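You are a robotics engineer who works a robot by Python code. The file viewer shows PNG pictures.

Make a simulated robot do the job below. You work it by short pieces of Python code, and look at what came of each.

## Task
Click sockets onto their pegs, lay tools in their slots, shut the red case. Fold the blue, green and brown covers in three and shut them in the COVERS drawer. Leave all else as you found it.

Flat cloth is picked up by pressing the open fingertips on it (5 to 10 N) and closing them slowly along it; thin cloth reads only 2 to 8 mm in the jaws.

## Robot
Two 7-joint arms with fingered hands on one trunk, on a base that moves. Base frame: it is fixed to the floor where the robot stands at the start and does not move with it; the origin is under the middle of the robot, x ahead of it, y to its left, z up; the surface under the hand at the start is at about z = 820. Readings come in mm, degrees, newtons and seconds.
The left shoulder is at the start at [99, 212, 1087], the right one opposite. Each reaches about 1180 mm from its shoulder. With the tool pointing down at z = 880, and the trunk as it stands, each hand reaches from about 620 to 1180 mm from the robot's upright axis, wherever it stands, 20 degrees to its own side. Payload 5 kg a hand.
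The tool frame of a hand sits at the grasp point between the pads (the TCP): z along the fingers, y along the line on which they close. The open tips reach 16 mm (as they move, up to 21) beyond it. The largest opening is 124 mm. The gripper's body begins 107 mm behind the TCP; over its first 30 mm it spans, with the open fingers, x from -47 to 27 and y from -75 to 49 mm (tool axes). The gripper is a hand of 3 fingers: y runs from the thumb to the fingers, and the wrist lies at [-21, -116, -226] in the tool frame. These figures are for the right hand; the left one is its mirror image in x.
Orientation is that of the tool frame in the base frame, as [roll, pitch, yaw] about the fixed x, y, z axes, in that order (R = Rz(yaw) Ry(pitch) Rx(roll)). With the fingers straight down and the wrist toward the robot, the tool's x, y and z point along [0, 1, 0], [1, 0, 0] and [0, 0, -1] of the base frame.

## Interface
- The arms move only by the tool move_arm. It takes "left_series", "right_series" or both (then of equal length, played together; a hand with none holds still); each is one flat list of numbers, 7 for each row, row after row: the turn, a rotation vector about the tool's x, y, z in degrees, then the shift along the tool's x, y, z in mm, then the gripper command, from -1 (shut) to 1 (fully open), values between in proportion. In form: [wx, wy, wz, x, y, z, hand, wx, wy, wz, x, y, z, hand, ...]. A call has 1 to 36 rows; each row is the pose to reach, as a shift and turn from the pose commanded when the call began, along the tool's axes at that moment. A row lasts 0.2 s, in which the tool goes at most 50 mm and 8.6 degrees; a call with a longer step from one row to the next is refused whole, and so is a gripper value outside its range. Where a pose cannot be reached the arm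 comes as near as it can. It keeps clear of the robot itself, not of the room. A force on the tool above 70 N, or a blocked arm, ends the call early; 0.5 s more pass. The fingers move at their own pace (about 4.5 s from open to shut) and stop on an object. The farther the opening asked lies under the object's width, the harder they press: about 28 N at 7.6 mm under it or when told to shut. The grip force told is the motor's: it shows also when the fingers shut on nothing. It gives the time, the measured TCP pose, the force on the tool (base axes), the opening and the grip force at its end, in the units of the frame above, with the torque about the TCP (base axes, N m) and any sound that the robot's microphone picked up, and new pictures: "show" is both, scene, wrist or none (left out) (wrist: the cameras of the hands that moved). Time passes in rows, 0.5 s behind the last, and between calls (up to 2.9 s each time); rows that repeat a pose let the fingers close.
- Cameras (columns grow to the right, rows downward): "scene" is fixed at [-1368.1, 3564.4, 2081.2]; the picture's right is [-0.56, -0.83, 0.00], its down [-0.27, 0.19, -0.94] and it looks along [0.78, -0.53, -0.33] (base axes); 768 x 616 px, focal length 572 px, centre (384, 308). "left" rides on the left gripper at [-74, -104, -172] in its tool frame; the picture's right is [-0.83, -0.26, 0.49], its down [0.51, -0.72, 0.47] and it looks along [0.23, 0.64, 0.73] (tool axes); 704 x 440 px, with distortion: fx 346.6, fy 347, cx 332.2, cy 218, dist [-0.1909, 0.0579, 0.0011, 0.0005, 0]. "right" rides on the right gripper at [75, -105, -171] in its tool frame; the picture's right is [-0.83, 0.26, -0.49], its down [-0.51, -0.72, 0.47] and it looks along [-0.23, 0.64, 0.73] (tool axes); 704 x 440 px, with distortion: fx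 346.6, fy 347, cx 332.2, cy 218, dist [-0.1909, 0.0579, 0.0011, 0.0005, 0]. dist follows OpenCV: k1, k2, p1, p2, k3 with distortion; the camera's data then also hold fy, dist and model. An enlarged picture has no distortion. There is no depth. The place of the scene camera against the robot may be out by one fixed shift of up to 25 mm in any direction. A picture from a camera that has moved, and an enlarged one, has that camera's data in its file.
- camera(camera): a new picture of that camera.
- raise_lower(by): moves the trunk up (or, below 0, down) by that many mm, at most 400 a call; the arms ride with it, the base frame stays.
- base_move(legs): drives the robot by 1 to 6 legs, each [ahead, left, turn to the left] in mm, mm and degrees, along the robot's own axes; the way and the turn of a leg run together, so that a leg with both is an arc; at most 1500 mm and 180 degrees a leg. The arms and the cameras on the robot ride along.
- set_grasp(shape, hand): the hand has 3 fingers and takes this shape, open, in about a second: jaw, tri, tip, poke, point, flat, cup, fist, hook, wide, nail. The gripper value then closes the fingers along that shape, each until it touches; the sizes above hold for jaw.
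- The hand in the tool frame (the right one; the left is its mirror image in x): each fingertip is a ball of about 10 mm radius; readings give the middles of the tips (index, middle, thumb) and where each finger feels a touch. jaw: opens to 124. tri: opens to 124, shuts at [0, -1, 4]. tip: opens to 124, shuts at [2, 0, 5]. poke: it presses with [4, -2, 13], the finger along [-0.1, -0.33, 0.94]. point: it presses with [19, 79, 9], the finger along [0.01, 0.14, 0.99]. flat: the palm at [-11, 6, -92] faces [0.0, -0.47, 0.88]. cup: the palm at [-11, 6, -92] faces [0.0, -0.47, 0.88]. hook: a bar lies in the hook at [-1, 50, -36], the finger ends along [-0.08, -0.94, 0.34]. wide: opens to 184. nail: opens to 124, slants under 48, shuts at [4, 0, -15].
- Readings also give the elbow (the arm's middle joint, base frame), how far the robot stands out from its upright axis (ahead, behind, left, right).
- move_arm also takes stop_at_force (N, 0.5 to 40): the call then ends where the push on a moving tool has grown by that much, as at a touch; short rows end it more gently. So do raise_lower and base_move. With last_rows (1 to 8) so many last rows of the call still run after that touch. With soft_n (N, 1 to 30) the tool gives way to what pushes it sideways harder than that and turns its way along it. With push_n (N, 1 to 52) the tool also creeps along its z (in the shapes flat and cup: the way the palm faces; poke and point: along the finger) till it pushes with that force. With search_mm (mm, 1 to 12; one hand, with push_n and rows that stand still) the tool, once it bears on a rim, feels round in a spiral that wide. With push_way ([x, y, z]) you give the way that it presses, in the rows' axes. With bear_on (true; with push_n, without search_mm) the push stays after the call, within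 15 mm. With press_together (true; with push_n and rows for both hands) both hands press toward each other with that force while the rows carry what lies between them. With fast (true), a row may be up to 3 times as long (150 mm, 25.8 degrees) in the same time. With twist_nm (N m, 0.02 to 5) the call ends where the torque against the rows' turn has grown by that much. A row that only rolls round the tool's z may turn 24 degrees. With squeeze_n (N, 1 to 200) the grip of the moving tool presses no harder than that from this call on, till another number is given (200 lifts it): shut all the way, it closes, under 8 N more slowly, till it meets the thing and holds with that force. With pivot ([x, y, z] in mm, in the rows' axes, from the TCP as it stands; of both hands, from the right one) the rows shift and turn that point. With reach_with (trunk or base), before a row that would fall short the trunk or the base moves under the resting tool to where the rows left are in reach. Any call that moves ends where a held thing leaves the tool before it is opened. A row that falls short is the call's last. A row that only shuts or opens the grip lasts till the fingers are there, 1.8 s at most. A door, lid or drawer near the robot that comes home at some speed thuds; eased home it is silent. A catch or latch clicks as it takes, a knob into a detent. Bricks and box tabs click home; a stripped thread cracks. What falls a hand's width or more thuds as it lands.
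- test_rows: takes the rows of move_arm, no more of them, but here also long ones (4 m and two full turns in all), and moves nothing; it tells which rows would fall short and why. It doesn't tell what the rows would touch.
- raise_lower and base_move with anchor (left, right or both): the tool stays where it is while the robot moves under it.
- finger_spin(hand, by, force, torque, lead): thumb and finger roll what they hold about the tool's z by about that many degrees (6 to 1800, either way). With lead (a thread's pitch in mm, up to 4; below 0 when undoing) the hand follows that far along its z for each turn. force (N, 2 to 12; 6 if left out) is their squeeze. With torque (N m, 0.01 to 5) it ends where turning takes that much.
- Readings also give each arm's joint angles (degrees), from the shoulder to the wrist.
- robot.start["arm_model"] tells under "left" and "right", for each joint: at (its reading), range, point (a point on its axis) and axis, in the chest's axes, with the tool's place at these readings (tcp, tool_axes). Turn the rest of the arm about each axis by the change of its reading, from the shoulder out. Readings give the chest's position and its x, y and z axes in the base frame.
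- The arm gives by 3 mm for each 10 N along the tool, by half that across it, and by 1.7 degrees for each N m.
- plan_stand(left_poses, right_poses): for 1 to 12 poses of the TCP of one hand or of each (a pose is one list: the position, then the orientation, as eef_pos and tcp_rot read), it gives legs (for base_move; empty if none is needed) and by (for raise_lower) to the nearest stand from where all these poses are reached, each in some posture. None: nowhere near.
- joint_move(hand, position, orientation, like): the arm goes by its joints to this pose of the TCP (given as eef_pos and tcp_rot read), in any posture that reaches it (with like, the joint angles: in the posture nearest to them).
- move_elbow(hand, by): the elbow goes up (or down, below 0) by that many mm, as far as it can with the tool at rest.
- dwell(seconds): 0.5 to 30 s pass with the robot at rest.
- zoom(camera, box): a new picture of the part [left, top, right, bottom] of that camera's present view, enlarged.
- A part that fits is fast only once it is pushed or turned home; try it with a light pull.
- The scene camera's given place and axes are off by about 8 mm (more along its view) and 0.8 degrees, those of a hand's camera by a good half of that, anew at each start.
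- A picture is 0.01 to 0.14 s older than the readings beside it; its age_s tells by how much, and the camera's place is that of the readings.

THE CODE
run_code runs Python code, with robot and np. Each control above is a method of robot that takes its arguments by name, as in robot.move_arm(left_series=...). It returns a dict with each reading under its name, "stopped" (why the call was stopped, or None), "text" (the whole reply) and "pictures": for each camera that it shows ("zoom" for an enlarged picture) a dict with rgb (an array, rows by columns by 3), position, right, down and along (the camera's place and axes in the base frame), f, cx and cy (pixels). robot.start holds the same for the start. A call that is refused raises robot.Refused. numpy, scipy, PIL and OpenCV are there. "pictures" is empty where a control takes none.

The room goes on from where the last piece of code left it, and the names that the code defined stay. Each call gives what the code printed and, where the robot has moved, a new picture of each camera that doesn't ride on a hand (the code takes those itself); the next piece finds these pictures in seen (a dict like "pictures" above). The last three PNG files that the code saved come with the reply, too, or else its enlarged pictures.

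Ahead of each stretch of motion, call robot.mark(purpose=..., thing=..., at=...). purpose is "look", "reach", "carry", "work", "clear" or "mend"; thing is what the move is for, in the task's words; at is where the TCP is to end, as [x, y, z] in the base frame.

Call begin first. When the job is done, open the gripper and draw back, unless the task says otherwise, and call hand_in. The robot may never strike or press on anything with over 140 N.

Request:
begin()

```text
The code runs in /workdir/runs/start0.
time: 0.0
left_eef_pos: [712.3, -91.4, 854.9]
left_tcp_rot: [179.8, 0.4, 90.3]
left_ft_force: [0.0, 0.0, 0.0]
left_moment: [0.0, 0.0, 0.0]
left_gripper_width: 123.9
left_grip_force: 0.1
left_shape: jaw
left_fingertips: [[-9.0, 70.7, 3.8], [15.3, 71.7, 5.1], [0.5, -72.7, 2.1]]
left_joint angles: [114.1, 22.6, -77.8, 112.6, 44.9, -97.5, 82.2]
left_elbow: [544.9, 363.0, 1000.1]
right_eef_pos: [573.7, -600.6, 885.8]
right_tcp_rot: [-179.7, 0.0, 90.2]
right_ft_force: [0.0, 0.0, 0.0]
right_moment: [0.0, 0.0, 0.0]
right_gripper_width: 123.7
right_grip_force: 0.0
right_shape: jaw
right_fingertips: [[9.3, 71.2, 4.6], [-16.6, 72.4, 4.1], [0.0, -71.4, 2.0]]
right_joint angles: [34.1, 135.6, -36.6, 116.4, -26.0, 8.4, 150.7]
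right_elbow: [139.0, -562.0, 1413.0]
trunk travel left (down, up): [-276.0, 287.0]
robot x, y, heading: [2.7, -0.1, -0.1]
stands out: [810.0, 300.0, 440.0, 720.0]
chest position: [82.7, 0.1, 1099.1]
chest axes: [[0.8079, 0.0001, -0.5893], [-0.0001, 1.0, 0.0], [0.5893, 0.0001, 0.8079]]
at 0 s; pictures: scene
```

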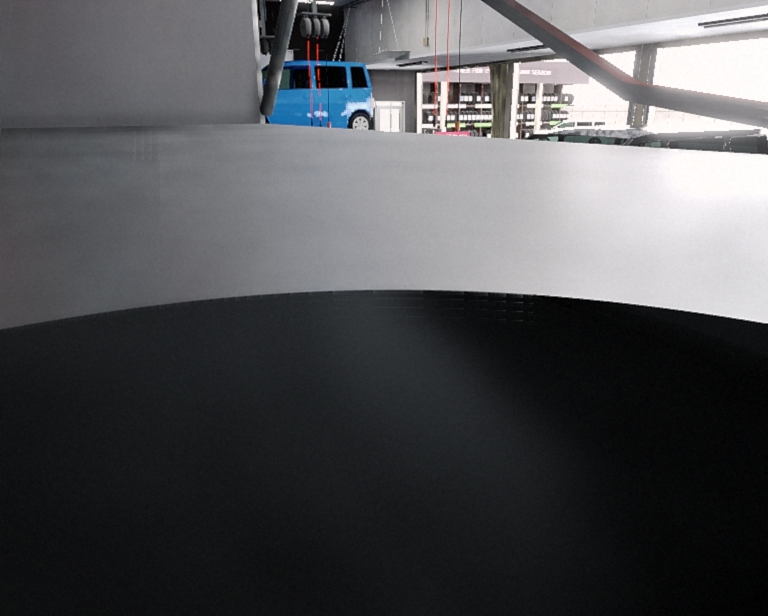

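```python
from PIL import Image
import json
print(robot.start.keys())
print(robot.start['text'])
print(robot.start['arm_model'])
def save(p,name):
    Image.fromarray(p['rgb']).save(name)
for c in ['left','right','scene']:
    r=robot.camera(camera=c)
    p=r['pictures'][c]
    print({k:v for k,v in p.items() if k!='rgb'})
    save(p,c+'.png')
```

```text
dict_keys(['stopped', 'text', 'time', 'left_eef_pos', 'left_tcp_rot', 'left_ft_force', 'left_moment', 'left_gripper_width', 'left_grip_force', 'left_shape', 'left_fingertips', 'left_joint angles', 'left_elbow', 'right_eef_pos', 'right_tcp_rot', 'right_ft_force', 'right_moment', 'right_gripper_width', 'right_grip_force', 'right_shape', 'right_fingertips', 'right_joint angles', 'right_elbow', 'trunk travel left (down, up)', 'robot x, y, heading', 'stands out', 'chest position', 'chest axes', 'pictures', 'arm_model'])
time: 0.0
left_eef_pos: [712.3, -91.4, 854.9]
left_tcp_rot: [179.8, 0.4, 90.3]
left_ft_force: [0.0, 0.0, 0.0]
left_moment: [0.0, 0.0, 0.0]
left_gripper_width: 123.9
left_grip_force: 0.1
left_shape: jaw
left_fingertips: [[-9.0, 70.7, 3.8], [15.3, 71.7, 5.1], [0.5, -72.7, 2.1]]
left_joint angles: [114.1, 22.6, -77.8, 112.6, 44.9, -97.5, 82.2]
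left_elbow: [544.9, 363.0, 1000.1]
right_eef_pos: [573.7, -600.6, 885.8]
right_tcp_rot: [-179.7, 0.0, 90.2]
right_ft_force: [0.0, 0.0, 0.0]
right_moment: [0.0, 0.0, 0.0]
right_gripper_width: 123.7
right_grip_force: 0.0
right_shape: jaw
right_fingertips: [[9.3, 71.2, 4.6], [-16.6, 72.4, 4.1], [0.0, -71.4, 2.0]]
right_joint angles: [34.1, 135.6, -36.6, 116.4, -26.0, 8.4, 150.7]
right_elbow: [139.0, -562.0, 1413.0]
trunk travel left (down, up): [-276.0, 287.0]
robot x, y, heading: [2.7, -0.1, -0.1]
stands out: [810.0, 300.0, 440.0, 720.0]
chest position: [82.7, 0.1, 1099.1]
chest axes: [[0.8079, 0.0001, -0.5893], [-0.0001, 1.0, 0.0], [0.5893, 0.0001, 0.8079]]
{'left': {'at': [114.06, 22.63, -77.82, 112.61, 44.92, -97.52, 82.24], 'range': [[-66.0, 170.0], [-23.0, 147.0], [-147.0, 147.0], [2.0, 144.0], [-164.0, 164.0], [-115.0, 115.0], [-172.0, 172.0]], 'point': [[20.0, 127.9, 0.0], [20.0, 211.7, 0.0], [141.0, 266.9, 54.0], [432.5, 363.4, 192.4], [451.8, 225.1, 234.4], [425.8, -69.5, 286.8], [478.5, -69.6, 271.0]], 'axis': [[0.0, -1.0, 0.0], [-0.4076, 0.0, 0.9131], [-0.8429, -0.3847, -0.3763], [0.4726, -0.1947, -0.8595], [0.0863, 0.9808, -0.1747], [-0.2847, -0.1437, -0.9478], [-0.9578, 0.002, 0.2874]], 'slides': [False, False, False, False, False, False, False], 'tcp': [652.7, -91.7, 173.8], 'tool_axes': [[-0.0006, 1.0, -0.009], [0.806, 0.0058, 0.5919], [0.592, -0.0069, -0.8059]]}, 'right': {'at': [34.06, 135.55, -36.59, 116.39, -26.02, 8.44, 150.66], 'range': [[-66.0, 170.0], [-23.0, 147.0], [-147.0, 147.0], [2.0, 144.0], [-164.0, 164.0], [-115.0, 115.0], [-172.0, 172.0]], 'point': [[20.0, -128.0, 0.0], [20.0, -211.7, 0.0], [-37.4, -312.2, 84.9], [-139.0, -562.0, 286.7], [1.4, -601.2, 283.4], [296.6, -622.2, 232.4], [349.1, -622.1, 216.1]], 'axis': [[0.0, -1.0, 0.0], [-0.8285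, 0.0, -0.56], [-0.3998, -0.7003, 0.5915], [0.1789, 0.5732, 0.7996], [0.983, -0.0699, -0.1699], [0.1426, 0.8733, 0.4659], [0.9554, 0.0016, -0.2954]], 'slides': [False, False, False, False, False, False, False], 'tcp': [522.4, -600.6, 117.2], 'tool_axes': [[-0.0025, 1.0, -0.0026], [0.8109, 0.0035, 0.5852], [0.5852, -0.0006, -0.8109]]}}
{'position': array([ 607. , -165.3, 1026.5]), 'right': array([-0.2558, -0.8348, -0.4876]), 'down': array([-0.7218,  0.5004, -0.4781]), 'along': array([ 0.6431,  0.2297, -0.7305]), 'f': 346.6, 'cx': 332.2, 'cy': 218.0, 'fy': 347.0, 'dist': array([-0.1909,  0.0579,  0.0011,  0.0005,  0.    ]), 'model': 'radial', 'age_s': 0.036}
{'position': array([ 470.6, -525.7, 1057.3]), 'right': array([ 0.2655, -0.8292,  0.4919]), 'down': array([-0.7224, -0.509 , -0.4681]), 'along': array([ 0.6385, -0.2311, -0.7342]), 'f': 346.6, 'cx': 332.2, 'cy': 218.0, 'fy': 347.0, 'dist': array([-0.1909,  0.0579,  0.0011,  0.0005,  0.    ]), 'model': 'radial', 'age_s': 0.024}
{'position': array([-1368.1,  3564.4,  2081.2]), 'right': array([-0.5596, -0.8288,  0.    ]), 'down': array([-0.2742,  0.1852, -0.9437]), 'along': array([ 0.7821, -0.5281, -0.3309]), 'f': 572.3, 'cx': 384.0, 'cy': 308.0, 'age_s': 0.019}
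at 0 s; pictures: left.png, right.png, scene.png
```

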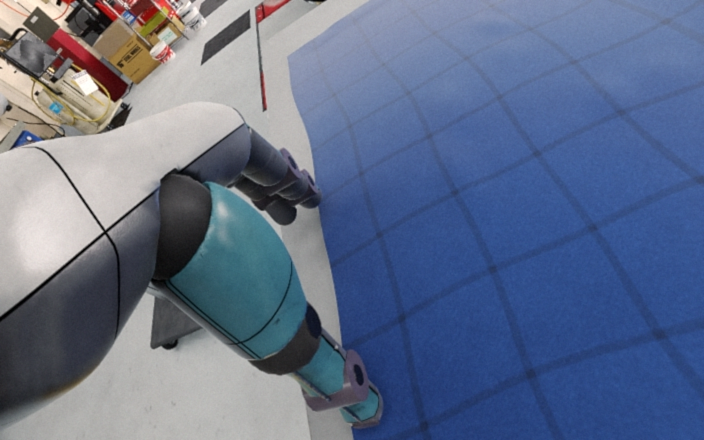

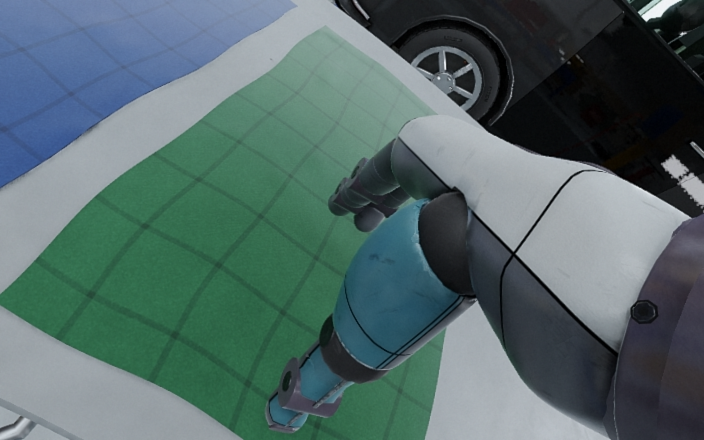

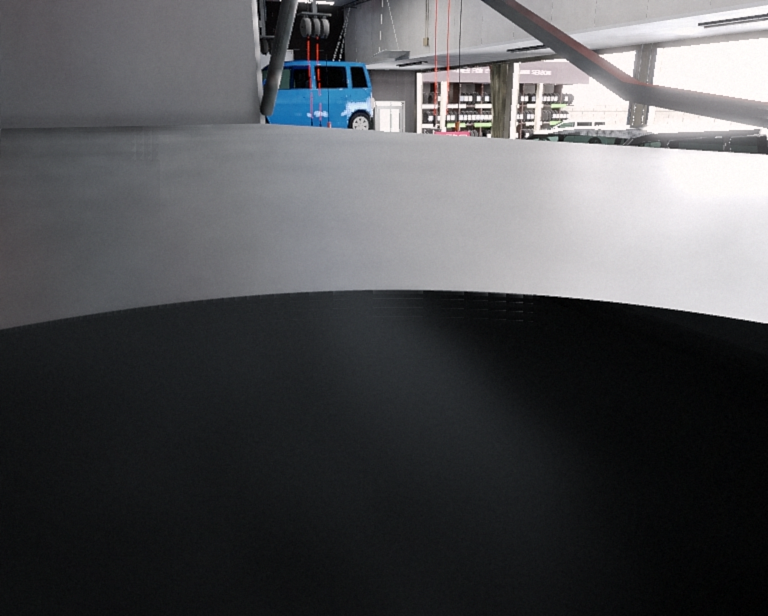

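```python
import cv2, pickle, os
from scipy.spatial.transform import Rotation as Rot, Slerp
np.set_printoptions(precision=1,suppress=True,linewidth=160)
S={}   # last state
def upd(r):
    for k,v in r.items():
        if k not in('pictures','text'): S[k]=v
    return r
upd(robot.start)
def Rm(rpy): return Rot.from_euler('xyz',rpy,degrees=True).as_matrix()
def rpy(R): return Rot.from_matrix(R).as_euler('xyz',degrees=True)
def pose(h): return np.array(S[h+'_eef_pos'],float),Rm(S[h+'_tcp_rot'])
PICS={}
def snap(c,name=None,show=True):
    p=robot.camera(camera=c)['pictures'][c]
    if name:
        PICS[name]=p
        pickle.dump(p,open(name+'.pkl','wb'))
        if show: save(p,name+'.png')
    return p
def Kd(p):
    K=np.array([[p['f'],0,p['cx']],[0,p.get('fy',p['f']),p['cy']],[0,0,1.]])
    d=np.array(p['dist'],float) if 'dist' in p and p['dist'] is not None else np.zeros(5)
    return K,d
def camR(p): return np.array([p['right'],p['down'],p['along']],float).T
def ray(p,uv):
    K,d=Kd(p)
    uv=np.array(uv,float).reshape(-1,1,2)
    n=cv2.undistortPointsIter(uv,K,d,None,None,(cv2.TERM_CRITERIA_COUNT|cv2.TERM_CRITERIA_EPS,100,1e-9)).reshape(-1,2)
    v=np.c_[n,np.ones(len(n))]@camR(p).T
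    return v/np.linalg.norm(v,axis=1,keepdims=True)
def onz(p,uv,z):
    v=ray(p,uv);o=np.array(p['position'],float)
    return (o+v*((z-o[2])/v[:,2:3])).squeeze()
def onplane(p,uv,n,q):
    v=ray(p,uv);o=np.array(p['position'],float);n=np.array(n,float)
    return (o+v*(((np.array(q)-o)@n)/(v@n))[:,None]).squeeze()
def proj(p,P):
    P=np.array(P,float).reshape(-1,3)
    c=(P-p['position'])@camR(p)
    K,d=Kd(p)
    z=c[:,2];x=c[:,0]/z;y=c[:,1]/z
    r2=x*x+y*y
    k=1+d[0]*r2+d[1]*r2*r2+d[4]*r2**3
    xd=x*k+2*d[2]*x*y+d[3]*(r2+2*x*x);yd=y*k+d[2]*(r2+2*y*y)+2*d[3]*x*y
    uv=np.c_[K[0,0]*xd+K[0,2],K[1,1]*yd+K[1,2]]
    uv[(z<=1)|(r2>3)]=-1e4
    return uv
def tri(obs):
    A=np.zeros((3,3));b=np.zeros(3);L=[]
    for p,uv in obs:
        v=ray(p,uv)[0];M=np.eye(3)-np.outer(v,v);A+=M;b+=M@p['position'];L.append((M,p['position']))
    X=np.linalg.solve(A,b)
    return X,[round(float(np.linalg.norm(M@(X-o))),1) for M,o in L]
def ortho(p,z,xr,yr,s=1.0,grid=100,name=None):
    # top view: up = +x, left = +y ; s px per mm
    xs=np.arange(xr[1],xr[0],-1/s);ys=np.arange(yr[1],yr[0],-1/s)
    X,Y=np.meshgrid(xs,ys,indexing='ij')
    uv=proj(p,np.c_[X.ravel(),Y.ravel(),np.full(X.size,z)]).reshape(X.shape+(2,)).astype(np.float32)
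    im=cv2.remap(p['rgb'],uv[...,0],uv[...,1],cv2.INTER_CUBIC)
    im=np.ascontiguousarray(im)
    if grid:
        ov=im.copy()
        for x in np.arange(np.ceil(xr[0]/grid)*grid,xr[1]+1,grid):
            r=int(round((xr[1]-x)*s));cv2.line(ov,(0,r),(im.shape[1],r),(255,255,0),1)
        for y in np.arange(np.ceil(yr[0]/grid)*grid,yr[1]+1,grid):
            c=int(round((yr[1]-y)*s));cv2.line(ov,(c,0),(c,im.shape[0]),(255,255,0),1)
        im=cv2.addWeighted(im,0.7,ov,0.3,0)
        for x in np.arange(np.ceil(xr[0]/grid)*grid,xr[1]+1,grid):
            r=int(round((xr[1]-x)*s));cv2.putText(im,str(int(x)),(2,r-2),0,0.38,(255,60,60),1)
        for y in np.arange(np.ceil(yr[0]/grid)*grid,yr[1]+1,grid):
            c=int(round((yr[1]-y)*s));cv2.putText(im,str(int(y)),(c+2,10),0,0.38,(255,60,60),1)
    if name: Image.fromarray(im).save(name+'.png')
    return im
def upright(p,name=None,f=330,W=900,H=800):
    # same place, horizon level
    a=np.array(p['along'],float);r=np.cross(a,[0,0,1.]);r/=np.linalg.norm(r);d=np.cross(a,r)
    U,V=np.meshgrid(np.arange(W),np.arange(H))
    P=p['position']+1000*(a+((U.ravel()-W/2)/f)[:,None]*r+((V.ravel()-H/2)/f)[:,None]*d)
    uv=proj(p,P).reshape(H,W,2).astype(np.float32)
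    im=cv2.remap(p['rgb'],uv[...,0],uv[...,1],cv2.INTER_CUBIC)
    q=dict(rgb=im,position=p['position'],right=r,down=d,along=a,f=f,cx=W/2,cy=H/2)
    if name: save(q,name+'.png');PICS[name]=q
    return q
l0=snap('left','l0',False);r0=snap('right','r0',False)
a=ortho(l0,820,(400,1500),(-1100,300),0.7)
b=ortho(r0,820,(400,1500),(-1100,300),0.7)
Image.fromarray(a).save('a.png');Image.fromarray(b).save('b.png')
import inspect
print([m for m in dir(robot) if not m.startswith('_')])
```

```text
['Refused', 'start']
at 0 s; pictures: a.png, b.png
```

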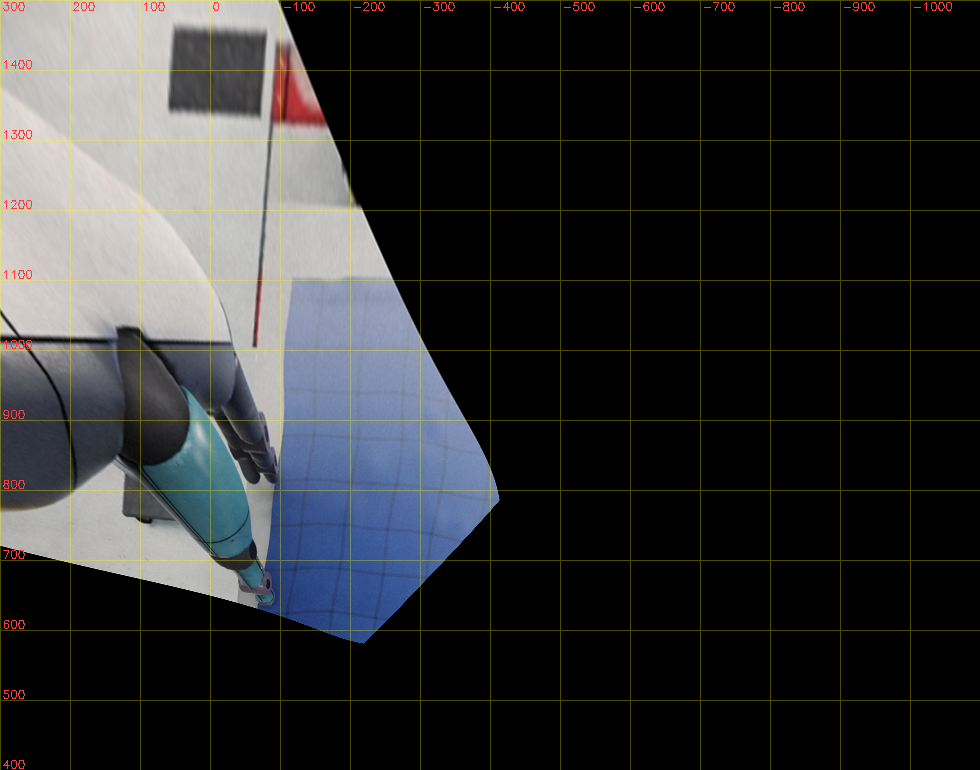

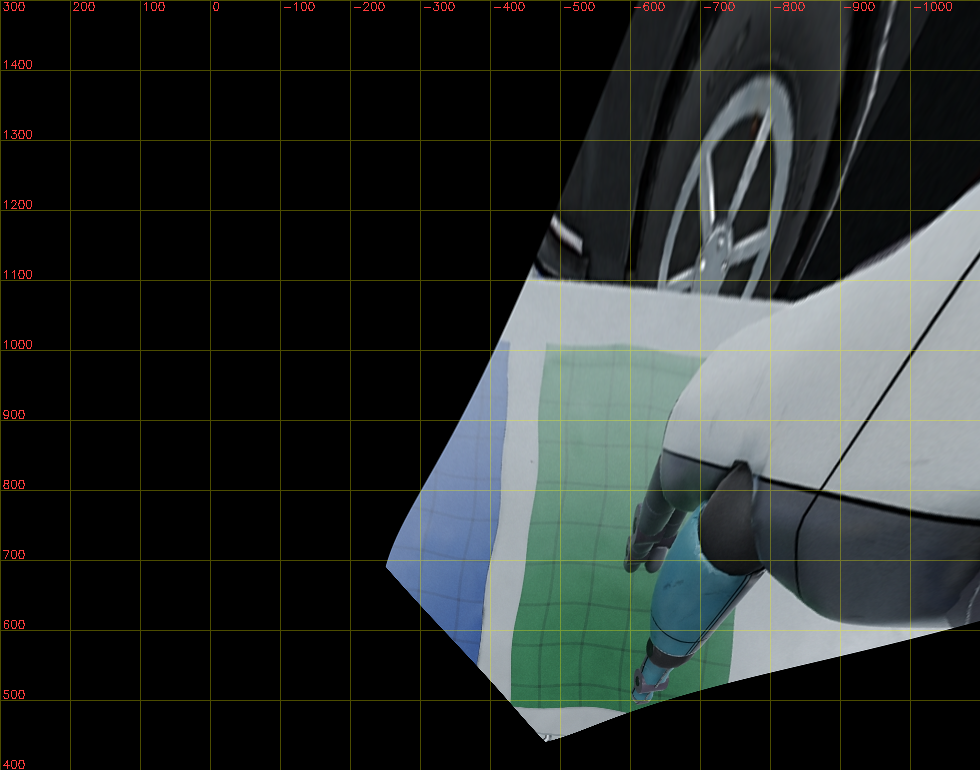

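```python
CMD={h:pose(h) for h in('left','right')}
GR={'left':1.0,'right':1.0}
CAMT={'left':(np.array([-74,-104,-172.]),np.array([[-0.83,-0.26,0.49],[0.51,-0.72,0.47],[0.23,0.64,0.73]]).T),
      'right':(np.array([75,-105,-171.]),np.array([[-0.83,0.26,-0.49],[-0.51,-0.72,0.47],[-0.23,0.64,0.73]]).T)}
for h,p in(('left',l0),('right',r0)):
    P,R=pose(h);Rc=Rot.from_matrix(R.T@camR(p)).as_matrix();CAMT[h]=(R.T@(p['position']-P),Rc)
    print(h,CAMT[h][0],np.round(Rc,3).tolist())
def Rz(a): return Rot.from_euler('z',a,degrees=True).as_matrix()
def Ry(a): return Rot.from_euler('y',a,degrees=True).as_matrix()
def Rx(a): return Rot.from_euler('x',a,degrees=True).as_matrix()
D0=np.array([[0,1,0],[1,0,0],[0,0,-1.]])
def down(az=0,pitch=0,roll=0):
    # fingers down, tool y along azimuth az; pitch>0 tips the fingers forward (toward az)
    return Rz(az)@Ry(-pitch)@Rx(roll)@D0
def lookR(h,az,el,roll=0):
    a=np.array([np.cos(np.radians(az))*np.cos(np.radians(el)),np.sin(np.radians(az))*np.cos(np.radians(el)),np.sin(np.radians(el))])
    r=np.array([np.sin(np.radians(az)),-np.cos(np.radians(az)),0]);d=np.cross(a,r)
    return np.array([r,d,a]).T@Rz(roll)@CAMT[h][1].T
def ang(Ra,Rb): return np.degrees(np.linalg.norm(Rot.from_matrix(Ra.T@Rb).as_rotvec()))
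def row(h,P,R,g,base=None):
    P0,R0=base or CMD[h]
    return list(Rot.from_matrix(R0.T@R).as_rotvec(degrees=True))+list(R0.T@(np.array(P,float)-P0))+[float(g)]
def plan(paths,step=45,astep=8.0,minrows=1):
    # paths: {hand:[(P,R,g[,step]),...]} same number of waypoints; gives per-row poses
    n=max(len(v) for v in paths.values())
    cur={h:(CMD[h][0],CMD[h][1],GR[h]) for h in paths};out={h:[] for h in paths}
    for i in range(n):
        tg={};k=minrows
        for h,v in paths.items():
            w=v[min(i,len(v)-1)]
            P=cur[h][0] if w[0] is None else np.array(w[0],float);R=cur[h][1] if w[1] is None else w[1]
            g=cur[h][2] if len(w)<3 or w[2] is None else w[2]
            st=w[3] if len(w)>3 else step
            tg[h]=(P,R,g);k=max(k,int(np.ceil(np.linalg.norm(P-cur[h][0])/st-1e-6)),int(np.ceil(ang(cur[h][1],R)/astep-1e-6)))
        for h in paths:
            P0,R0,g0=cur[h];P,R,g=tg[h];rv=Rot.from_matrix(R0.T@R).as_rotvec()
            for j in range(1,k+1):
                t=j/k;out[h].append((P0+(P-P0)*t,R0@Rot.from_rotvec(rv*t).as_matrix(),g))
            cur[h]=tg[h]
    return out
def brief(r,hands=('left','right')):
    print('t',r.get('time'),'stopped:',r.get('stopped'))
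    for h in hands:
        if h+'_eef_pos' in r:
            print(' ',h,r[h+'_eef_pos'],r[h+'_tcp_rot'],'F',r[h+'_ft_force'],'w',r[h+'_gripper_width'],'gf',r[h+'_grip_force'],'q',np.round(r[h+'_joint angles']).astype(int).tolist(),'el',np.round(r[h+'_elbow']).astype(int).tolist())
    known=set(robot.start['text'].split('\n')[i].split(':')[0] for i in range(len(robot.start['text'].split('\n'))))
    for l in r['text'].split('\n'):
        if l.split(':')[0] not in known and l.strip(): print('   >',l[:400])
def sync(hs=('left','right')):
    for h in hs: CMD[h]=pose(h)
def runrows(out,quiet=False,**kw):
    n=len(next(iter(out.values())));i=0
    while i<n:
        m=min(36,n-i)
        a={h+'_series':[float(x) for w in v[i:i+m] for x in row(h,*w)] for h,v in out.items()}
        r=upd(robot.move_arm(**a,**kw))
        special=any(k in kw for k in('push_n','soft_n','search_mm'))
        for h,v in out.items():
            GR[h]=v[i+m-1][2]
            if r['stopped'] or special or np.linalg.norm(pose(h)[0]-v[i+m-1][0])>8: CMD[h]=pose(h)
            else: CMD[h]=(v[i+m-1][0],v[i+m-1][1])
        i+=m
        if r['stopped']: break
    if not quiet: brief(r,list(out))
    return r
def go(left=None,right=None,step=45,astep=8.0,minrows=1,hold=0,quiet=False,**kw):
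    paths={h:v for h,v in(('left',left),('right',right)) if v}
    out=plan(paths,step,astep,minrows)
    for h in out: out[h]+= [out[h][-1]]*hold
    return runrows(out,quiet,**kw)
def test(left=None,right=None):
    a={}
    for h,v in(('left',left),('right',right)):
        if v: a[h+'_series']=[float(x) for w in v for x in row(h,w[0],w[1],GR[h])]
    r=robot.test_rows(**a);print(r['text']);return r
def mark(purpose,thing,at): robot.mark(purpose=purpose,thing=thing,at=[float(x) for x in at])
print(onz(l0,[[152,347],[170,349]],50))
for az,el in((30,-25),(70,-20),(110,-20)):
    R=lookR('left',az,el);print(az,rpy(R),R[:,2],ang(R,CMD['left'][1]))
    test(left=[([650,400,1250],R)])
upright(l0,'a');upright(r0,'b')
```

```text
left [ -74.5 -105.1 -171.5] [[-0.83, 0.508, 0.231], [-0.262, -0.721, 0.642], [0.492, 0.472, 0.731]]
right [  75.3 -103.7 -171. ] [[-0.83, -0.506, -0.233], [0.26, -0.722, 0.642], [-0.493, 0.472, 0.731]]
[[1355.7 1194.4   50. ]
 [1296.5 1060.5   50. ]]
30 [152.6  33.9 120.3] [ 0.6 -0.2 -0.7] 56.48316031957974
every row is in reach
left fingertips at the last pose, as now bent (base frame): [[701.0, 440.0, 1279.0], [692.0, 458.0, 1265.0], [605.0, 351.0, 1221.0]]
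70 [146.6  33.8 157. ] [ 0.6  0.3 -0.7] 87.78229547423152
left hand would fall short: row 1 (row 1: joint 1, 6 at its end (1 is at the shoulder); short by 119.0 mm and 17.0 degrees; another posture of the arm reaches the last pose; with reach_with the robot looks for a place from which the rows are in reach)
left fingertips at the last pose, as now bent (base frame): [[662.0, 461.0, 1285.0], [644.0, 470.0, 1271.0], [648.0, 336.0, 1216.0]]
110 [ 146.6   33.8 -163. ] [ 0.3  0.7 -0.7] 122.54315653317096
left hand would fall short: row 1 (row 1: joint 1, 6 at its end (1 is at the shoulder); short by 274.0 mm and 53.0 degrees; another posture of the arm reaches the last pose; with reach_with the robot looks for a place from which the rows are in reach)
left fingertips at the last pose, as now bent (base frame): [[620.0, 455.0, 1285.0], [600.0, 450.0, 1271.0], [689.0, 350.0, 1216.0]]
at 0 s; pictures: scene, a.png, b.png
```

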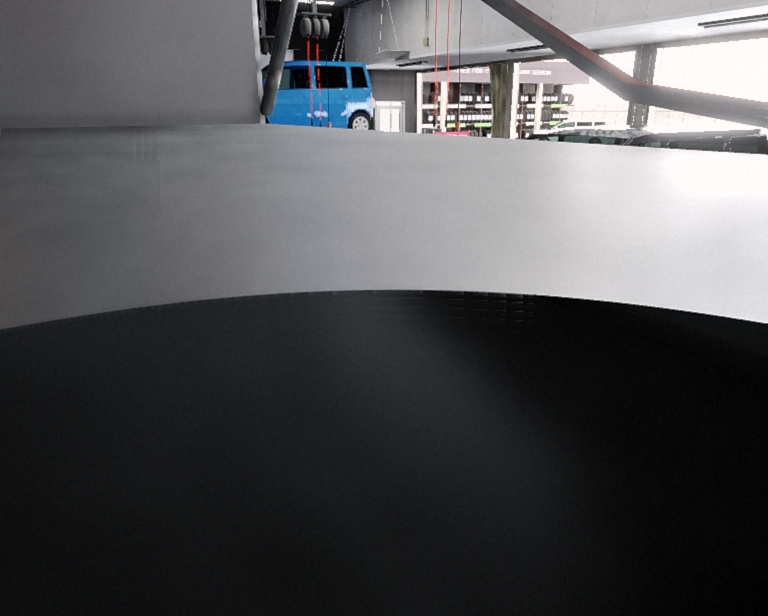

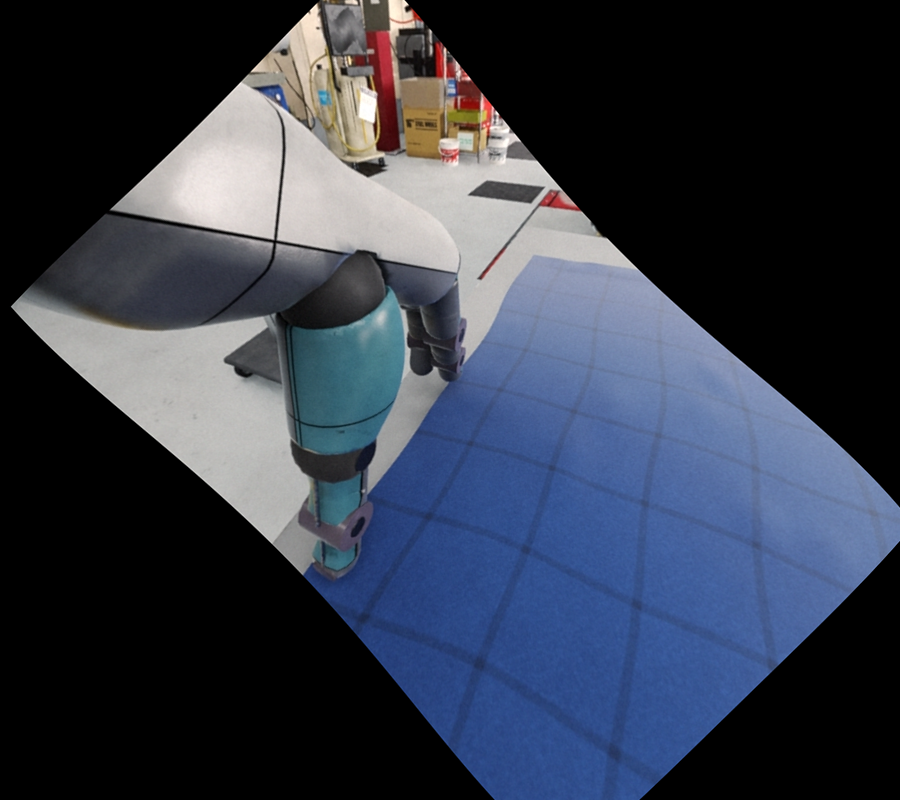

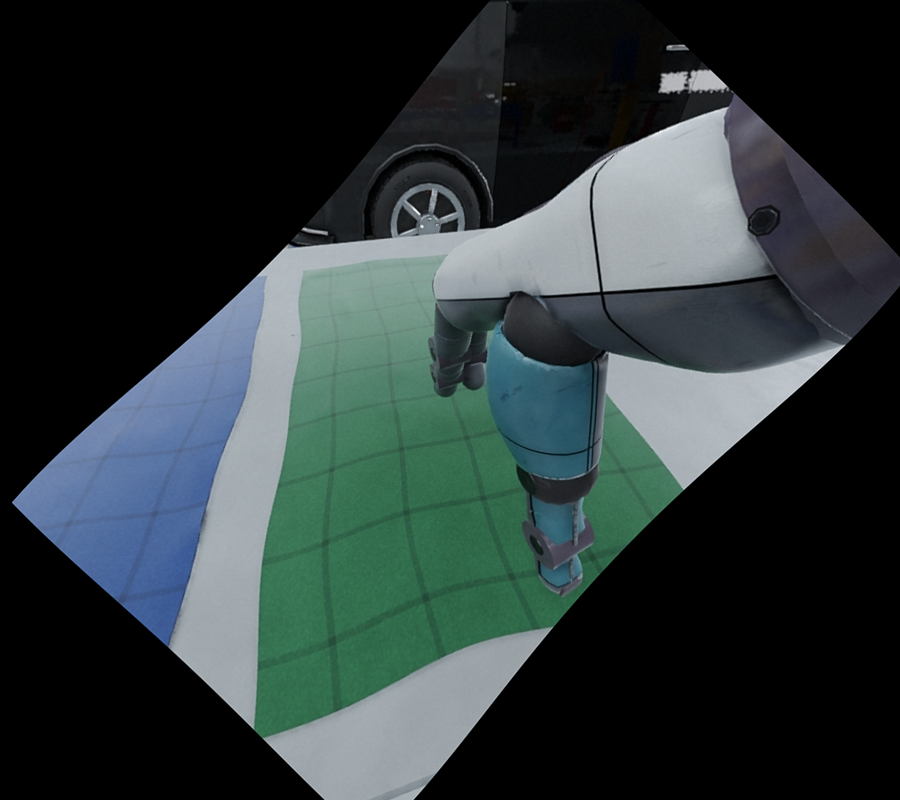

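```python
AM=robot.start['arm_model']
def chest(): return np.array(S['chest position'],float),np.array(S['chest axes'],float).T
def fk(h,q,ch=None,allj=False):
    m=AM[h];R=np.eye(3);t=np.zeros(3);J=[]
    for i in range(7):
        a=np.array(m['axis'][i]);p=np.array(m['point'][i])
        J.append(R@p+t)
        Ri=Rot.from_rotvec(a*np.radians(q[i]-m['at'][i])).as_matrix()
        t=t+R@(p-Ri@p);R=R@Ri
    cp,cR=ch or chest()
    P=cp+cR@(R@np.array(m['tcp'])+t);Ro=cR@R@np.array(m['tool_axes']).T
    if allj: return P,Ro,[cp+cR@j for j in J]
    return P,Ro
for h in('left','right'):
    P,R,J=fk(h,S[h+'_joint angles'],allj=True);print(P,rpy(R),np.array(J))
test(left=[([720,0,1000],down(5)),([760,330,1250],down(40,10))],right=[([573,-600,1000],down(-5)),([560,-620,1250],down(-35,0))])
```

```text
[712.6 -91.9 855.5] [179.7   0.4  90.3] [[  98.8  128.  1087.3]
 [  98.8  211.8 1087.3]
 [ 228.5  267.  1059.7]
 [ 545.6  363.3 1000. ]
 [ 585.9  225.  1022.6]
 [ 595.7  -69.5 1080.4]
 [ 629.   -69.7 1036.6]]
[ 574.1 -600.6  886.6] [-179.8    0.1   90.2] [[  98.9 -127.9 1087.3]
 [  98.9 -211.6 1087.3]
 [ 102.5 -312.  1189.8]
 [ 139.2 -561.6 1413. ]
 [ 250.7 -600.9 1327.6]
 [ 459.3 -622.  1112.6]
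 [ 492.1 -621.9 1068.5]]
right hand would fall short: row 2 (row 2: joint 2, 7 at its end (1 is at the shoulder); short by 196.0 mm and 24.0 degrees; another posture of the arm reaches the last pose; with reach_with the robot looks for a place from which the rows are in reach)
left fingertips at the last pose, as now bent (base frame): [[820.0, 368.0, 1258.0], [804.0, 388.0, 1258.0], [706.0, 284.0, 1236.0]]
right fingertips at the last pose, as now bent (base frame): [[623.0, -653.0, 1246.0], [610.0, -674.0, 1245.0], [501.0, -578.0, 1248.0]]
at 0 s; pictures: scene
```

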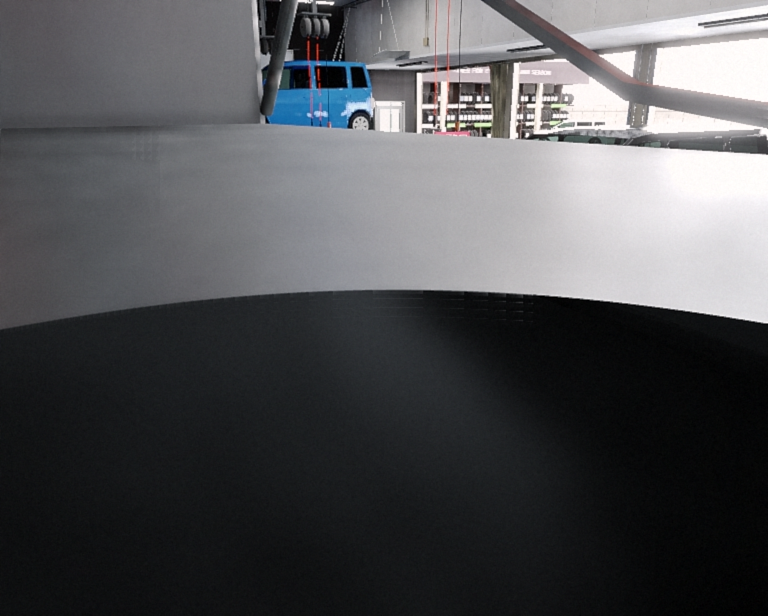

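```python
mark('look','bench and tool cart',[712,-91,1125])
r=upd(robot.raise_lower(by=270));brief(r);sync();print(S['chest position'],S['chest axes'],S['trunk travel left (down, up)'])
l1=snap('left','l1');r1=snap('right','r1')
```

```text
t 3.9 stopped: None
  left [713.5, -92.0, 1123.8] [-179.8, 0.4, 90.2] F [0.4, -0.1, 0.4] w 123.9 gf 0.0 q [72, 14, -56, 101, 28, -102, 59] el [442, 297, 1155]
  right [575.1, -600.3, 1154.4] [-179.5, 0.1, 90.2] F [-0.2, -0.2, -0.4] w 123.7 gf 0.1 q [-7, 140, -28, 108, 19, 10, 114] el [160, -530, 1694]
[0.4, -0.1, 1367.7] [[0.982, 0.0003, -0.1889], [-0.0003, 1.0, 0.0001], [0.1889, 0.0, 0.982]] [-546.0, 17.0]
at 4 s; pictures: scene, l1.png, r1.png
```

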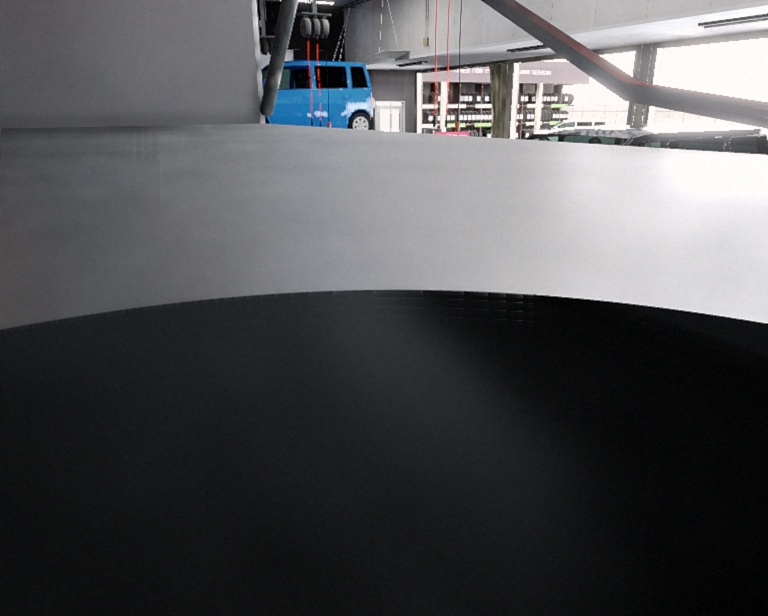

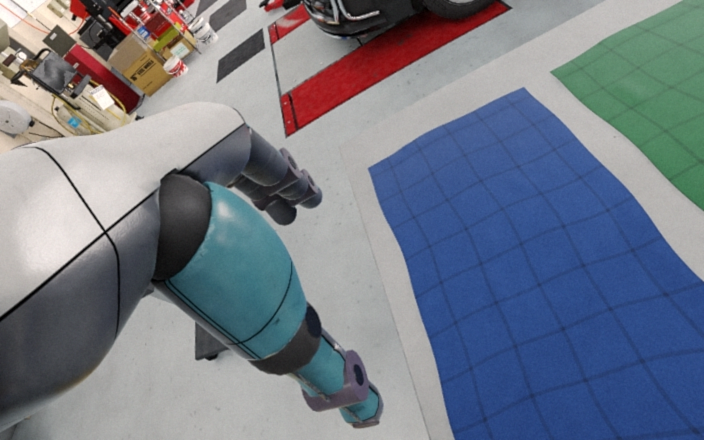

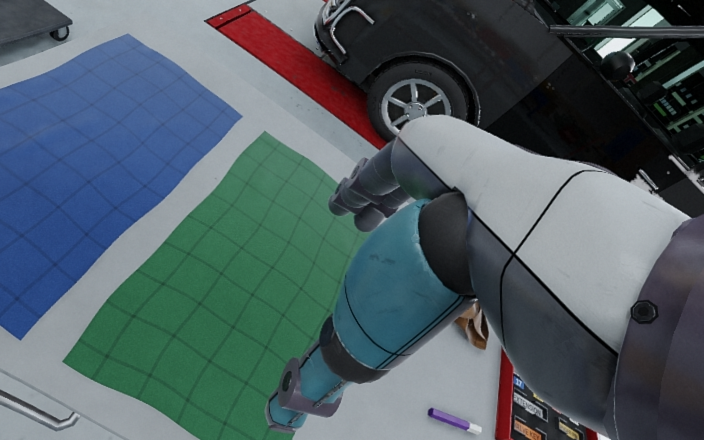

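```python
ortho(l1,820,(300,1300),(-1500,200),0.7,name='a');ortho(r1,820,(300,1300),(-1500,200),0.7,name='b')
for P,R in(([575,-750,1200],down(-45,0)),([600,-750,1200],down(-55,0)),([500,-800,1200],down(-60,0))):
    test(right=[(P,R)])
for P,R in(([720,250,1150],down(45,10)),([720,150,1150],down(40,10))):
    test(left=[(P,R)])
```

```text
right hand would fall short: row 1 (row 1: joint 2, 7 at its end (1 is at the shoulder); short by 50.0 mm and 16.0 degrees; another posture of the arm reaches the last pose; with reach_with the robot looks for a place from which the rows are in reach)
right fingertips at the last pose, as now bent (base frame): [[630.0, -794.0, 1197.0], [613.0, -812.0, 1196.0], [523.0, -699.0, 1199.0]]
right hand would fall short: row 1 (row 1: joint 2, 7 at its end (1 is at the shoulder); short by 78.0 mm and 28.0 degrees; another posture of the arm reaches the last pose; with reach_with the robot looks for a place from which the rows are in reach)
right fingertips at the last pose, as now bent (base frame): [[647.0, -803.0, 1198.0], [627.0, -818.0, 1196.0], [557.0, -691.0, 1199.0]]
right hand would fall short: row 1 (row 1: joint 2, 7 at its end (1 is at the shoulder); short by 99.0 mm and 28.0 degrees; another posture of the arm reaches the last pose; with reach_with the robot looks for a place from which the rows are in reach)
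right fingertips at the last pose, as now bent (base frame): [[542.0, -857.0, 1197.0], [521.0, -871.0, 1196.0], [463.0, -738.0, 1199.0]]
every row is in reach
left fingertips at the last pose, as now bent (base frame): [[774.0, 294.0, 1160.0], [757.0, 313.0, 1159.0], [668.0, 200.0, 1136.0]]
every row is in reach
left fingertips at the last pose, as now bent (base frame): [[778.0, 189.0, 1160.0], [762.0, 209.0, 1159.0], [664.0, 105.0, 1136.0]]
at 4 s; pictures: scene, a.png, b.png
```

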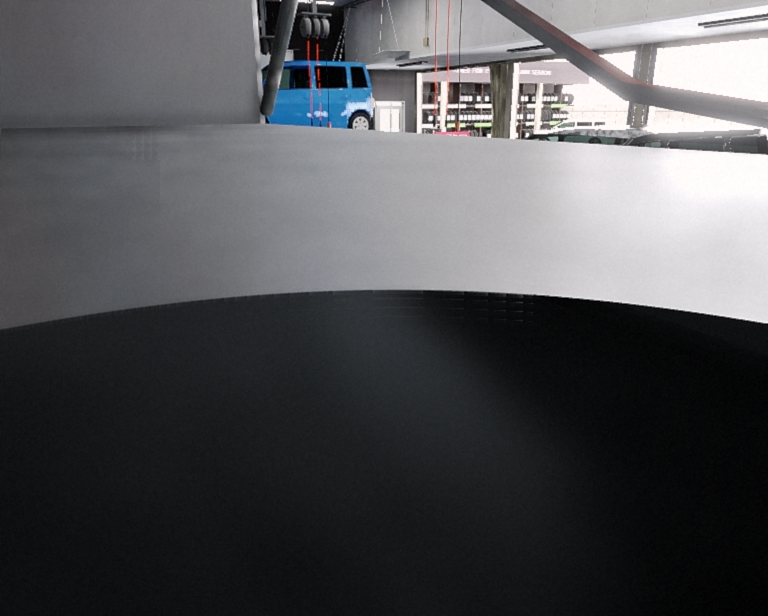

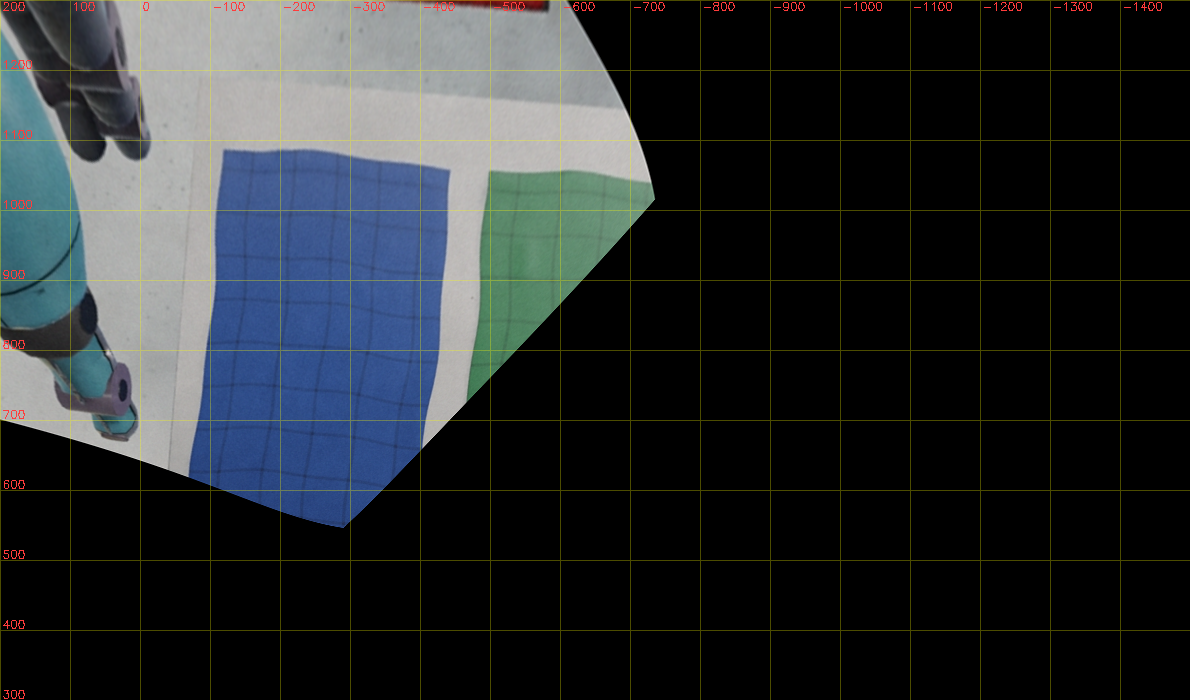

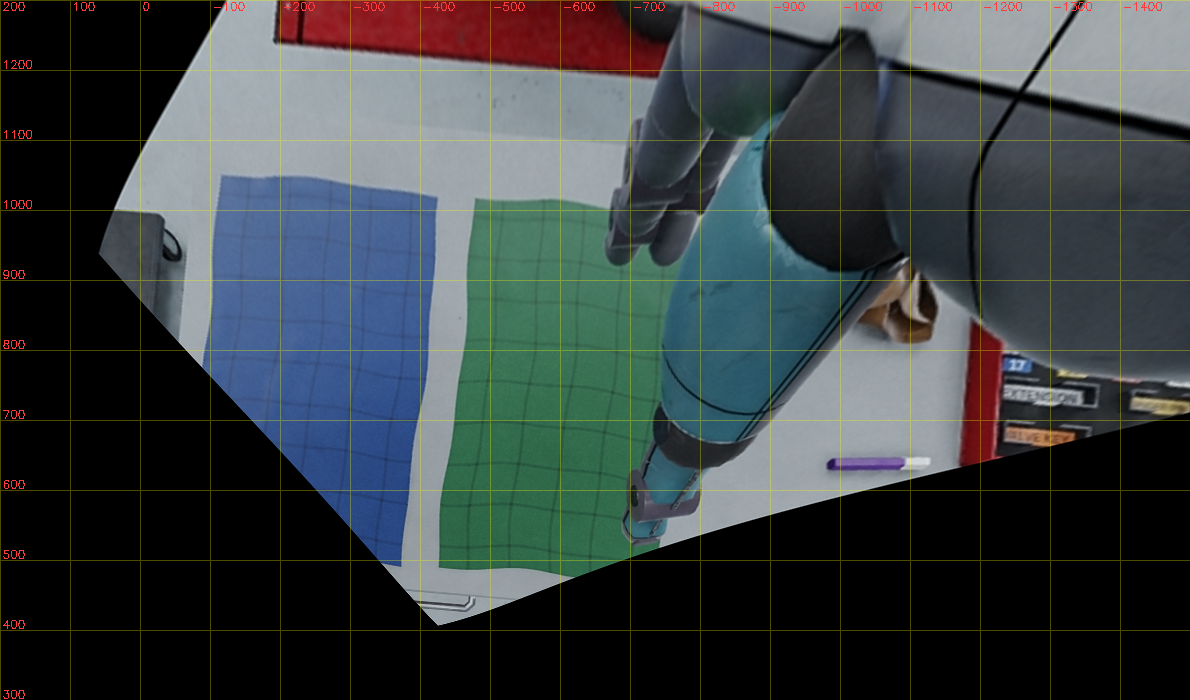

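```python
from scipy.optimize import least_squares
def _rot(a,t):
    K=np.array([[0,-a[2],a[1]],[a[2],0,-a[0]],[-a[1],a[0],0]]);return np.eye(3)+np.sin(t)*K+(1-np.cos(t))*K@K
_AM={h:(np.array([np.array(a)/np.linalg.norm(a) for a in AM[h]['axis']]),np.array(AM[h]['point']),np.array(AM[h]['at']),np.array(AM[h]['tcp']),Rot.from_matrix(np.array(AM[h]['tool_axes']).T).as_matrix(),np.array(AM[h]['range'])) for h in AM}
def fkJ(h,q,ch):
    ax,pt,at,tcp,TA,rg=_AM[h];R=np.eye(3);t=np.zeros(3);J=[];A=[]
    for i in range(7):
        J.append(R@pt[i]+t);A.append(R@ax[i]);Ri=_rot(ax[i],np.radians(q[i]-at[i]));t=t+R@(pt[i]-Ri@pt[i]);R=R@Ri
    cp,cR=ch;P=cp+cR@(R@tcp+t);J=np.array(J)@cR.T+cp;A=np.array(A)@cR.T
    return P,cR@R@TA,J,np.r_[np.cross(A,P-J).T,A.T*200]
def ik(h,P,R,q0,ch=None,it=150,cen=0.0):
    ch=ch or chest();q=np.array(q0,float);rg=_AM[h][5];mid=rg.mean(1);hw=(rg[:,1]-rg[:,0])/2
    for k in range(it):
        p,r,J,Jac=fkJ(h,q,ch)
        e=np.r_[P-p,200*Rot.from_matrix(R@r.T).as_rotvec()]
        Jp=Jac.T@np.linalg.inv(Jac@Jac.T+100*np.eye(6))
        dq=np.degrees(Jp@e)
        if cen and k<it-15:
            u=(q-mid)/hw;dq+=-(np.eye(7)-Jp@Jac)@(cen*u**5*6)
        elif np.linalg.norm(e)<0.3: break
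        m=np.abs(dq).max()
        if m>12: dq*=12/m
        q=np.clip(q+dq,rg[:,0],rg[:,1])
    return q,np.linalg.norm(e),J[3],(np.minimum(q-rg[:,0],rg[:,1]-q)).min()
def iks(h,P,R,ch=None,n=25):
    rg=_AM[h][5];res=[];rs=np.random.RandomState(0)
    for i in range(n):
        q,e,el,m=ik(h,np.array(P,float),R,rs.uniform(rg[:,0]*.8,rg[:,1]*.8),ch,cen=3)
        if e<2 and not any(np.abs(q-x[0]).max()<20 for x in res): res.append((q,el,m))
    res.sort(key=lambda x:-x[2])
    for q,el,m in res: print('  ',np.round(q).astype(int),'elbow',np.round(el).astype(int),'margin',round(m))
    return res
for P,R in(([575,-750,1200],down(-45,0)),([700,-600,1200],down(-45,0)),([700,-200,900],down(0,0)),([750,-100,900],down(30,0)),([750,-400,900],down(-30,0))):
    print(P,rpy(R));iks('right',P,R)
```

```text
[575, -750, 1200] [180.   0.  45.]
   [  67   93  -50   98 -117   73 -126] elbow [  37 -691 1380] margin 42
   [ -12   86   34   98 -121   77 -129] elbow [  43 -691 1342] margin 38
   [ -4  85  27  98  59 -78  50] elbow [  45 -690 1332] margin 37
   [119   0 100  98 106  57 117] elbow [ 477 -247 1505] margin 23
   [102  -1  84  98 -62 -74 -55] elbow [ 499 -243 1378] margin 22
   [168  33 146  98 127 -11  46] elbow [ 202 -487 1712] margin 1
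[700, -600, 1200] [180.   0.  45.]
   [ 105   74  -88   96 -122   81 -112] elbow [ 182 -663 1377] margin 34
   [ 88  73 -66  96  54 -86  65] elbow [ 187 -661 1339] margin 29
   [-24 118  23  96  74 -60  78] elbow [ 185 -627 1539] margin 29
   [ -22  122   17   96 -103   56 -101] elbow [ 191 -611 1568] margin 25
   [ 79  -8  55  96 -50 -89 -25] elbow [ 470 -174 1202] margin 15
   [120 -15 106  96  98  48 137] elbow [ 469 -119 1506] margin 8
[700, -200, 900] [180.   0.  90.]
   [ 61  49 -68 106  32 -67  59] elbow [ 289 -551 1156] margin 38
   [ 44  41 -43 106  26 -74  45] elbow [ 250 -505 1061] margin 38
   [  81   51  -94  106 -144   59 -107] elbow [ 329 -561 1251] margin 20
   [-64 143  38 106  36 -41 104] elbow [ 408 -484 1436] margin 2
[750, -100, 900] [180.   0. 120.]
   [ 63  39 -65  93  48 -56  22] elbow [ 342 -485 1136] margin 51
   [  92   40 -106   93 -125   37 -138] elbow [ 401 -494 1293] margin 34
[750, -400, 900] [180.   0.  60.]
   [ 63  55 -66  94  33 -70  74] elbow [ 264 -587 1191] margin 45
   [ 48  49 -43  94  26 -76  63] elbow [ 242 -556 1114] margin 39
   [ 35  31 -14  94  11 -83  42] elbow [ 223 -452 1002] margin 32
   [  84   57  -96   94 -140   62  -95] elbow [ 295 -595 1277] margin 24
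   [-62 137  31  94  48 -43 111] elbow [ 376 -524 1443] margin 4
at 4 s; pictures: none, as the robot has not moved
```

```python
P=[660,-620,1200];R=down(-55,0)
q,e,el,m=ik('right',np.array(P),R,[88,73,-66,96,54,-86,65],cen=3);print(q,e,el,m)
mark('look','red case',P)
r=upd(robot.joint_move(hand='right',position=P,orientation=[float(x) for x in rpy(R)],like=[float(x) for x in q]));brief(r);sync()
r2=snap('right','r2');upright(r2,'b')
ortho(r2,820,(100,1400),(-2400,-600),0.6,name='a')
```

```text
[ 95.8  77.4 -76.5 100.   54.4 -89.4  74.9] 0.054096051513466636 [ 158.7 -671.1 1359.8] 25.640182079004674
t 10.2 stopped: None
  left [712.1, -91.7, 1124.8] [180.0, 0.4, 90.3] F [0.2, -0.1, 0.1] w 123.9 gf 0.1 q [72, 14, -56, 101, 28, -102, 59] el [442, 297, 1155]
  right [659.8, -620.4, 1200.2] [179.9, -0.1, 35.0] F [0.1, 0.2, -0.5] w 123.7 gf 0.2 q [90, 77, -70, 100, 53, -90, 74] el [159, -670, 1350]
at 10 s; pictures: scene, r2.png, b.png, a.png
```

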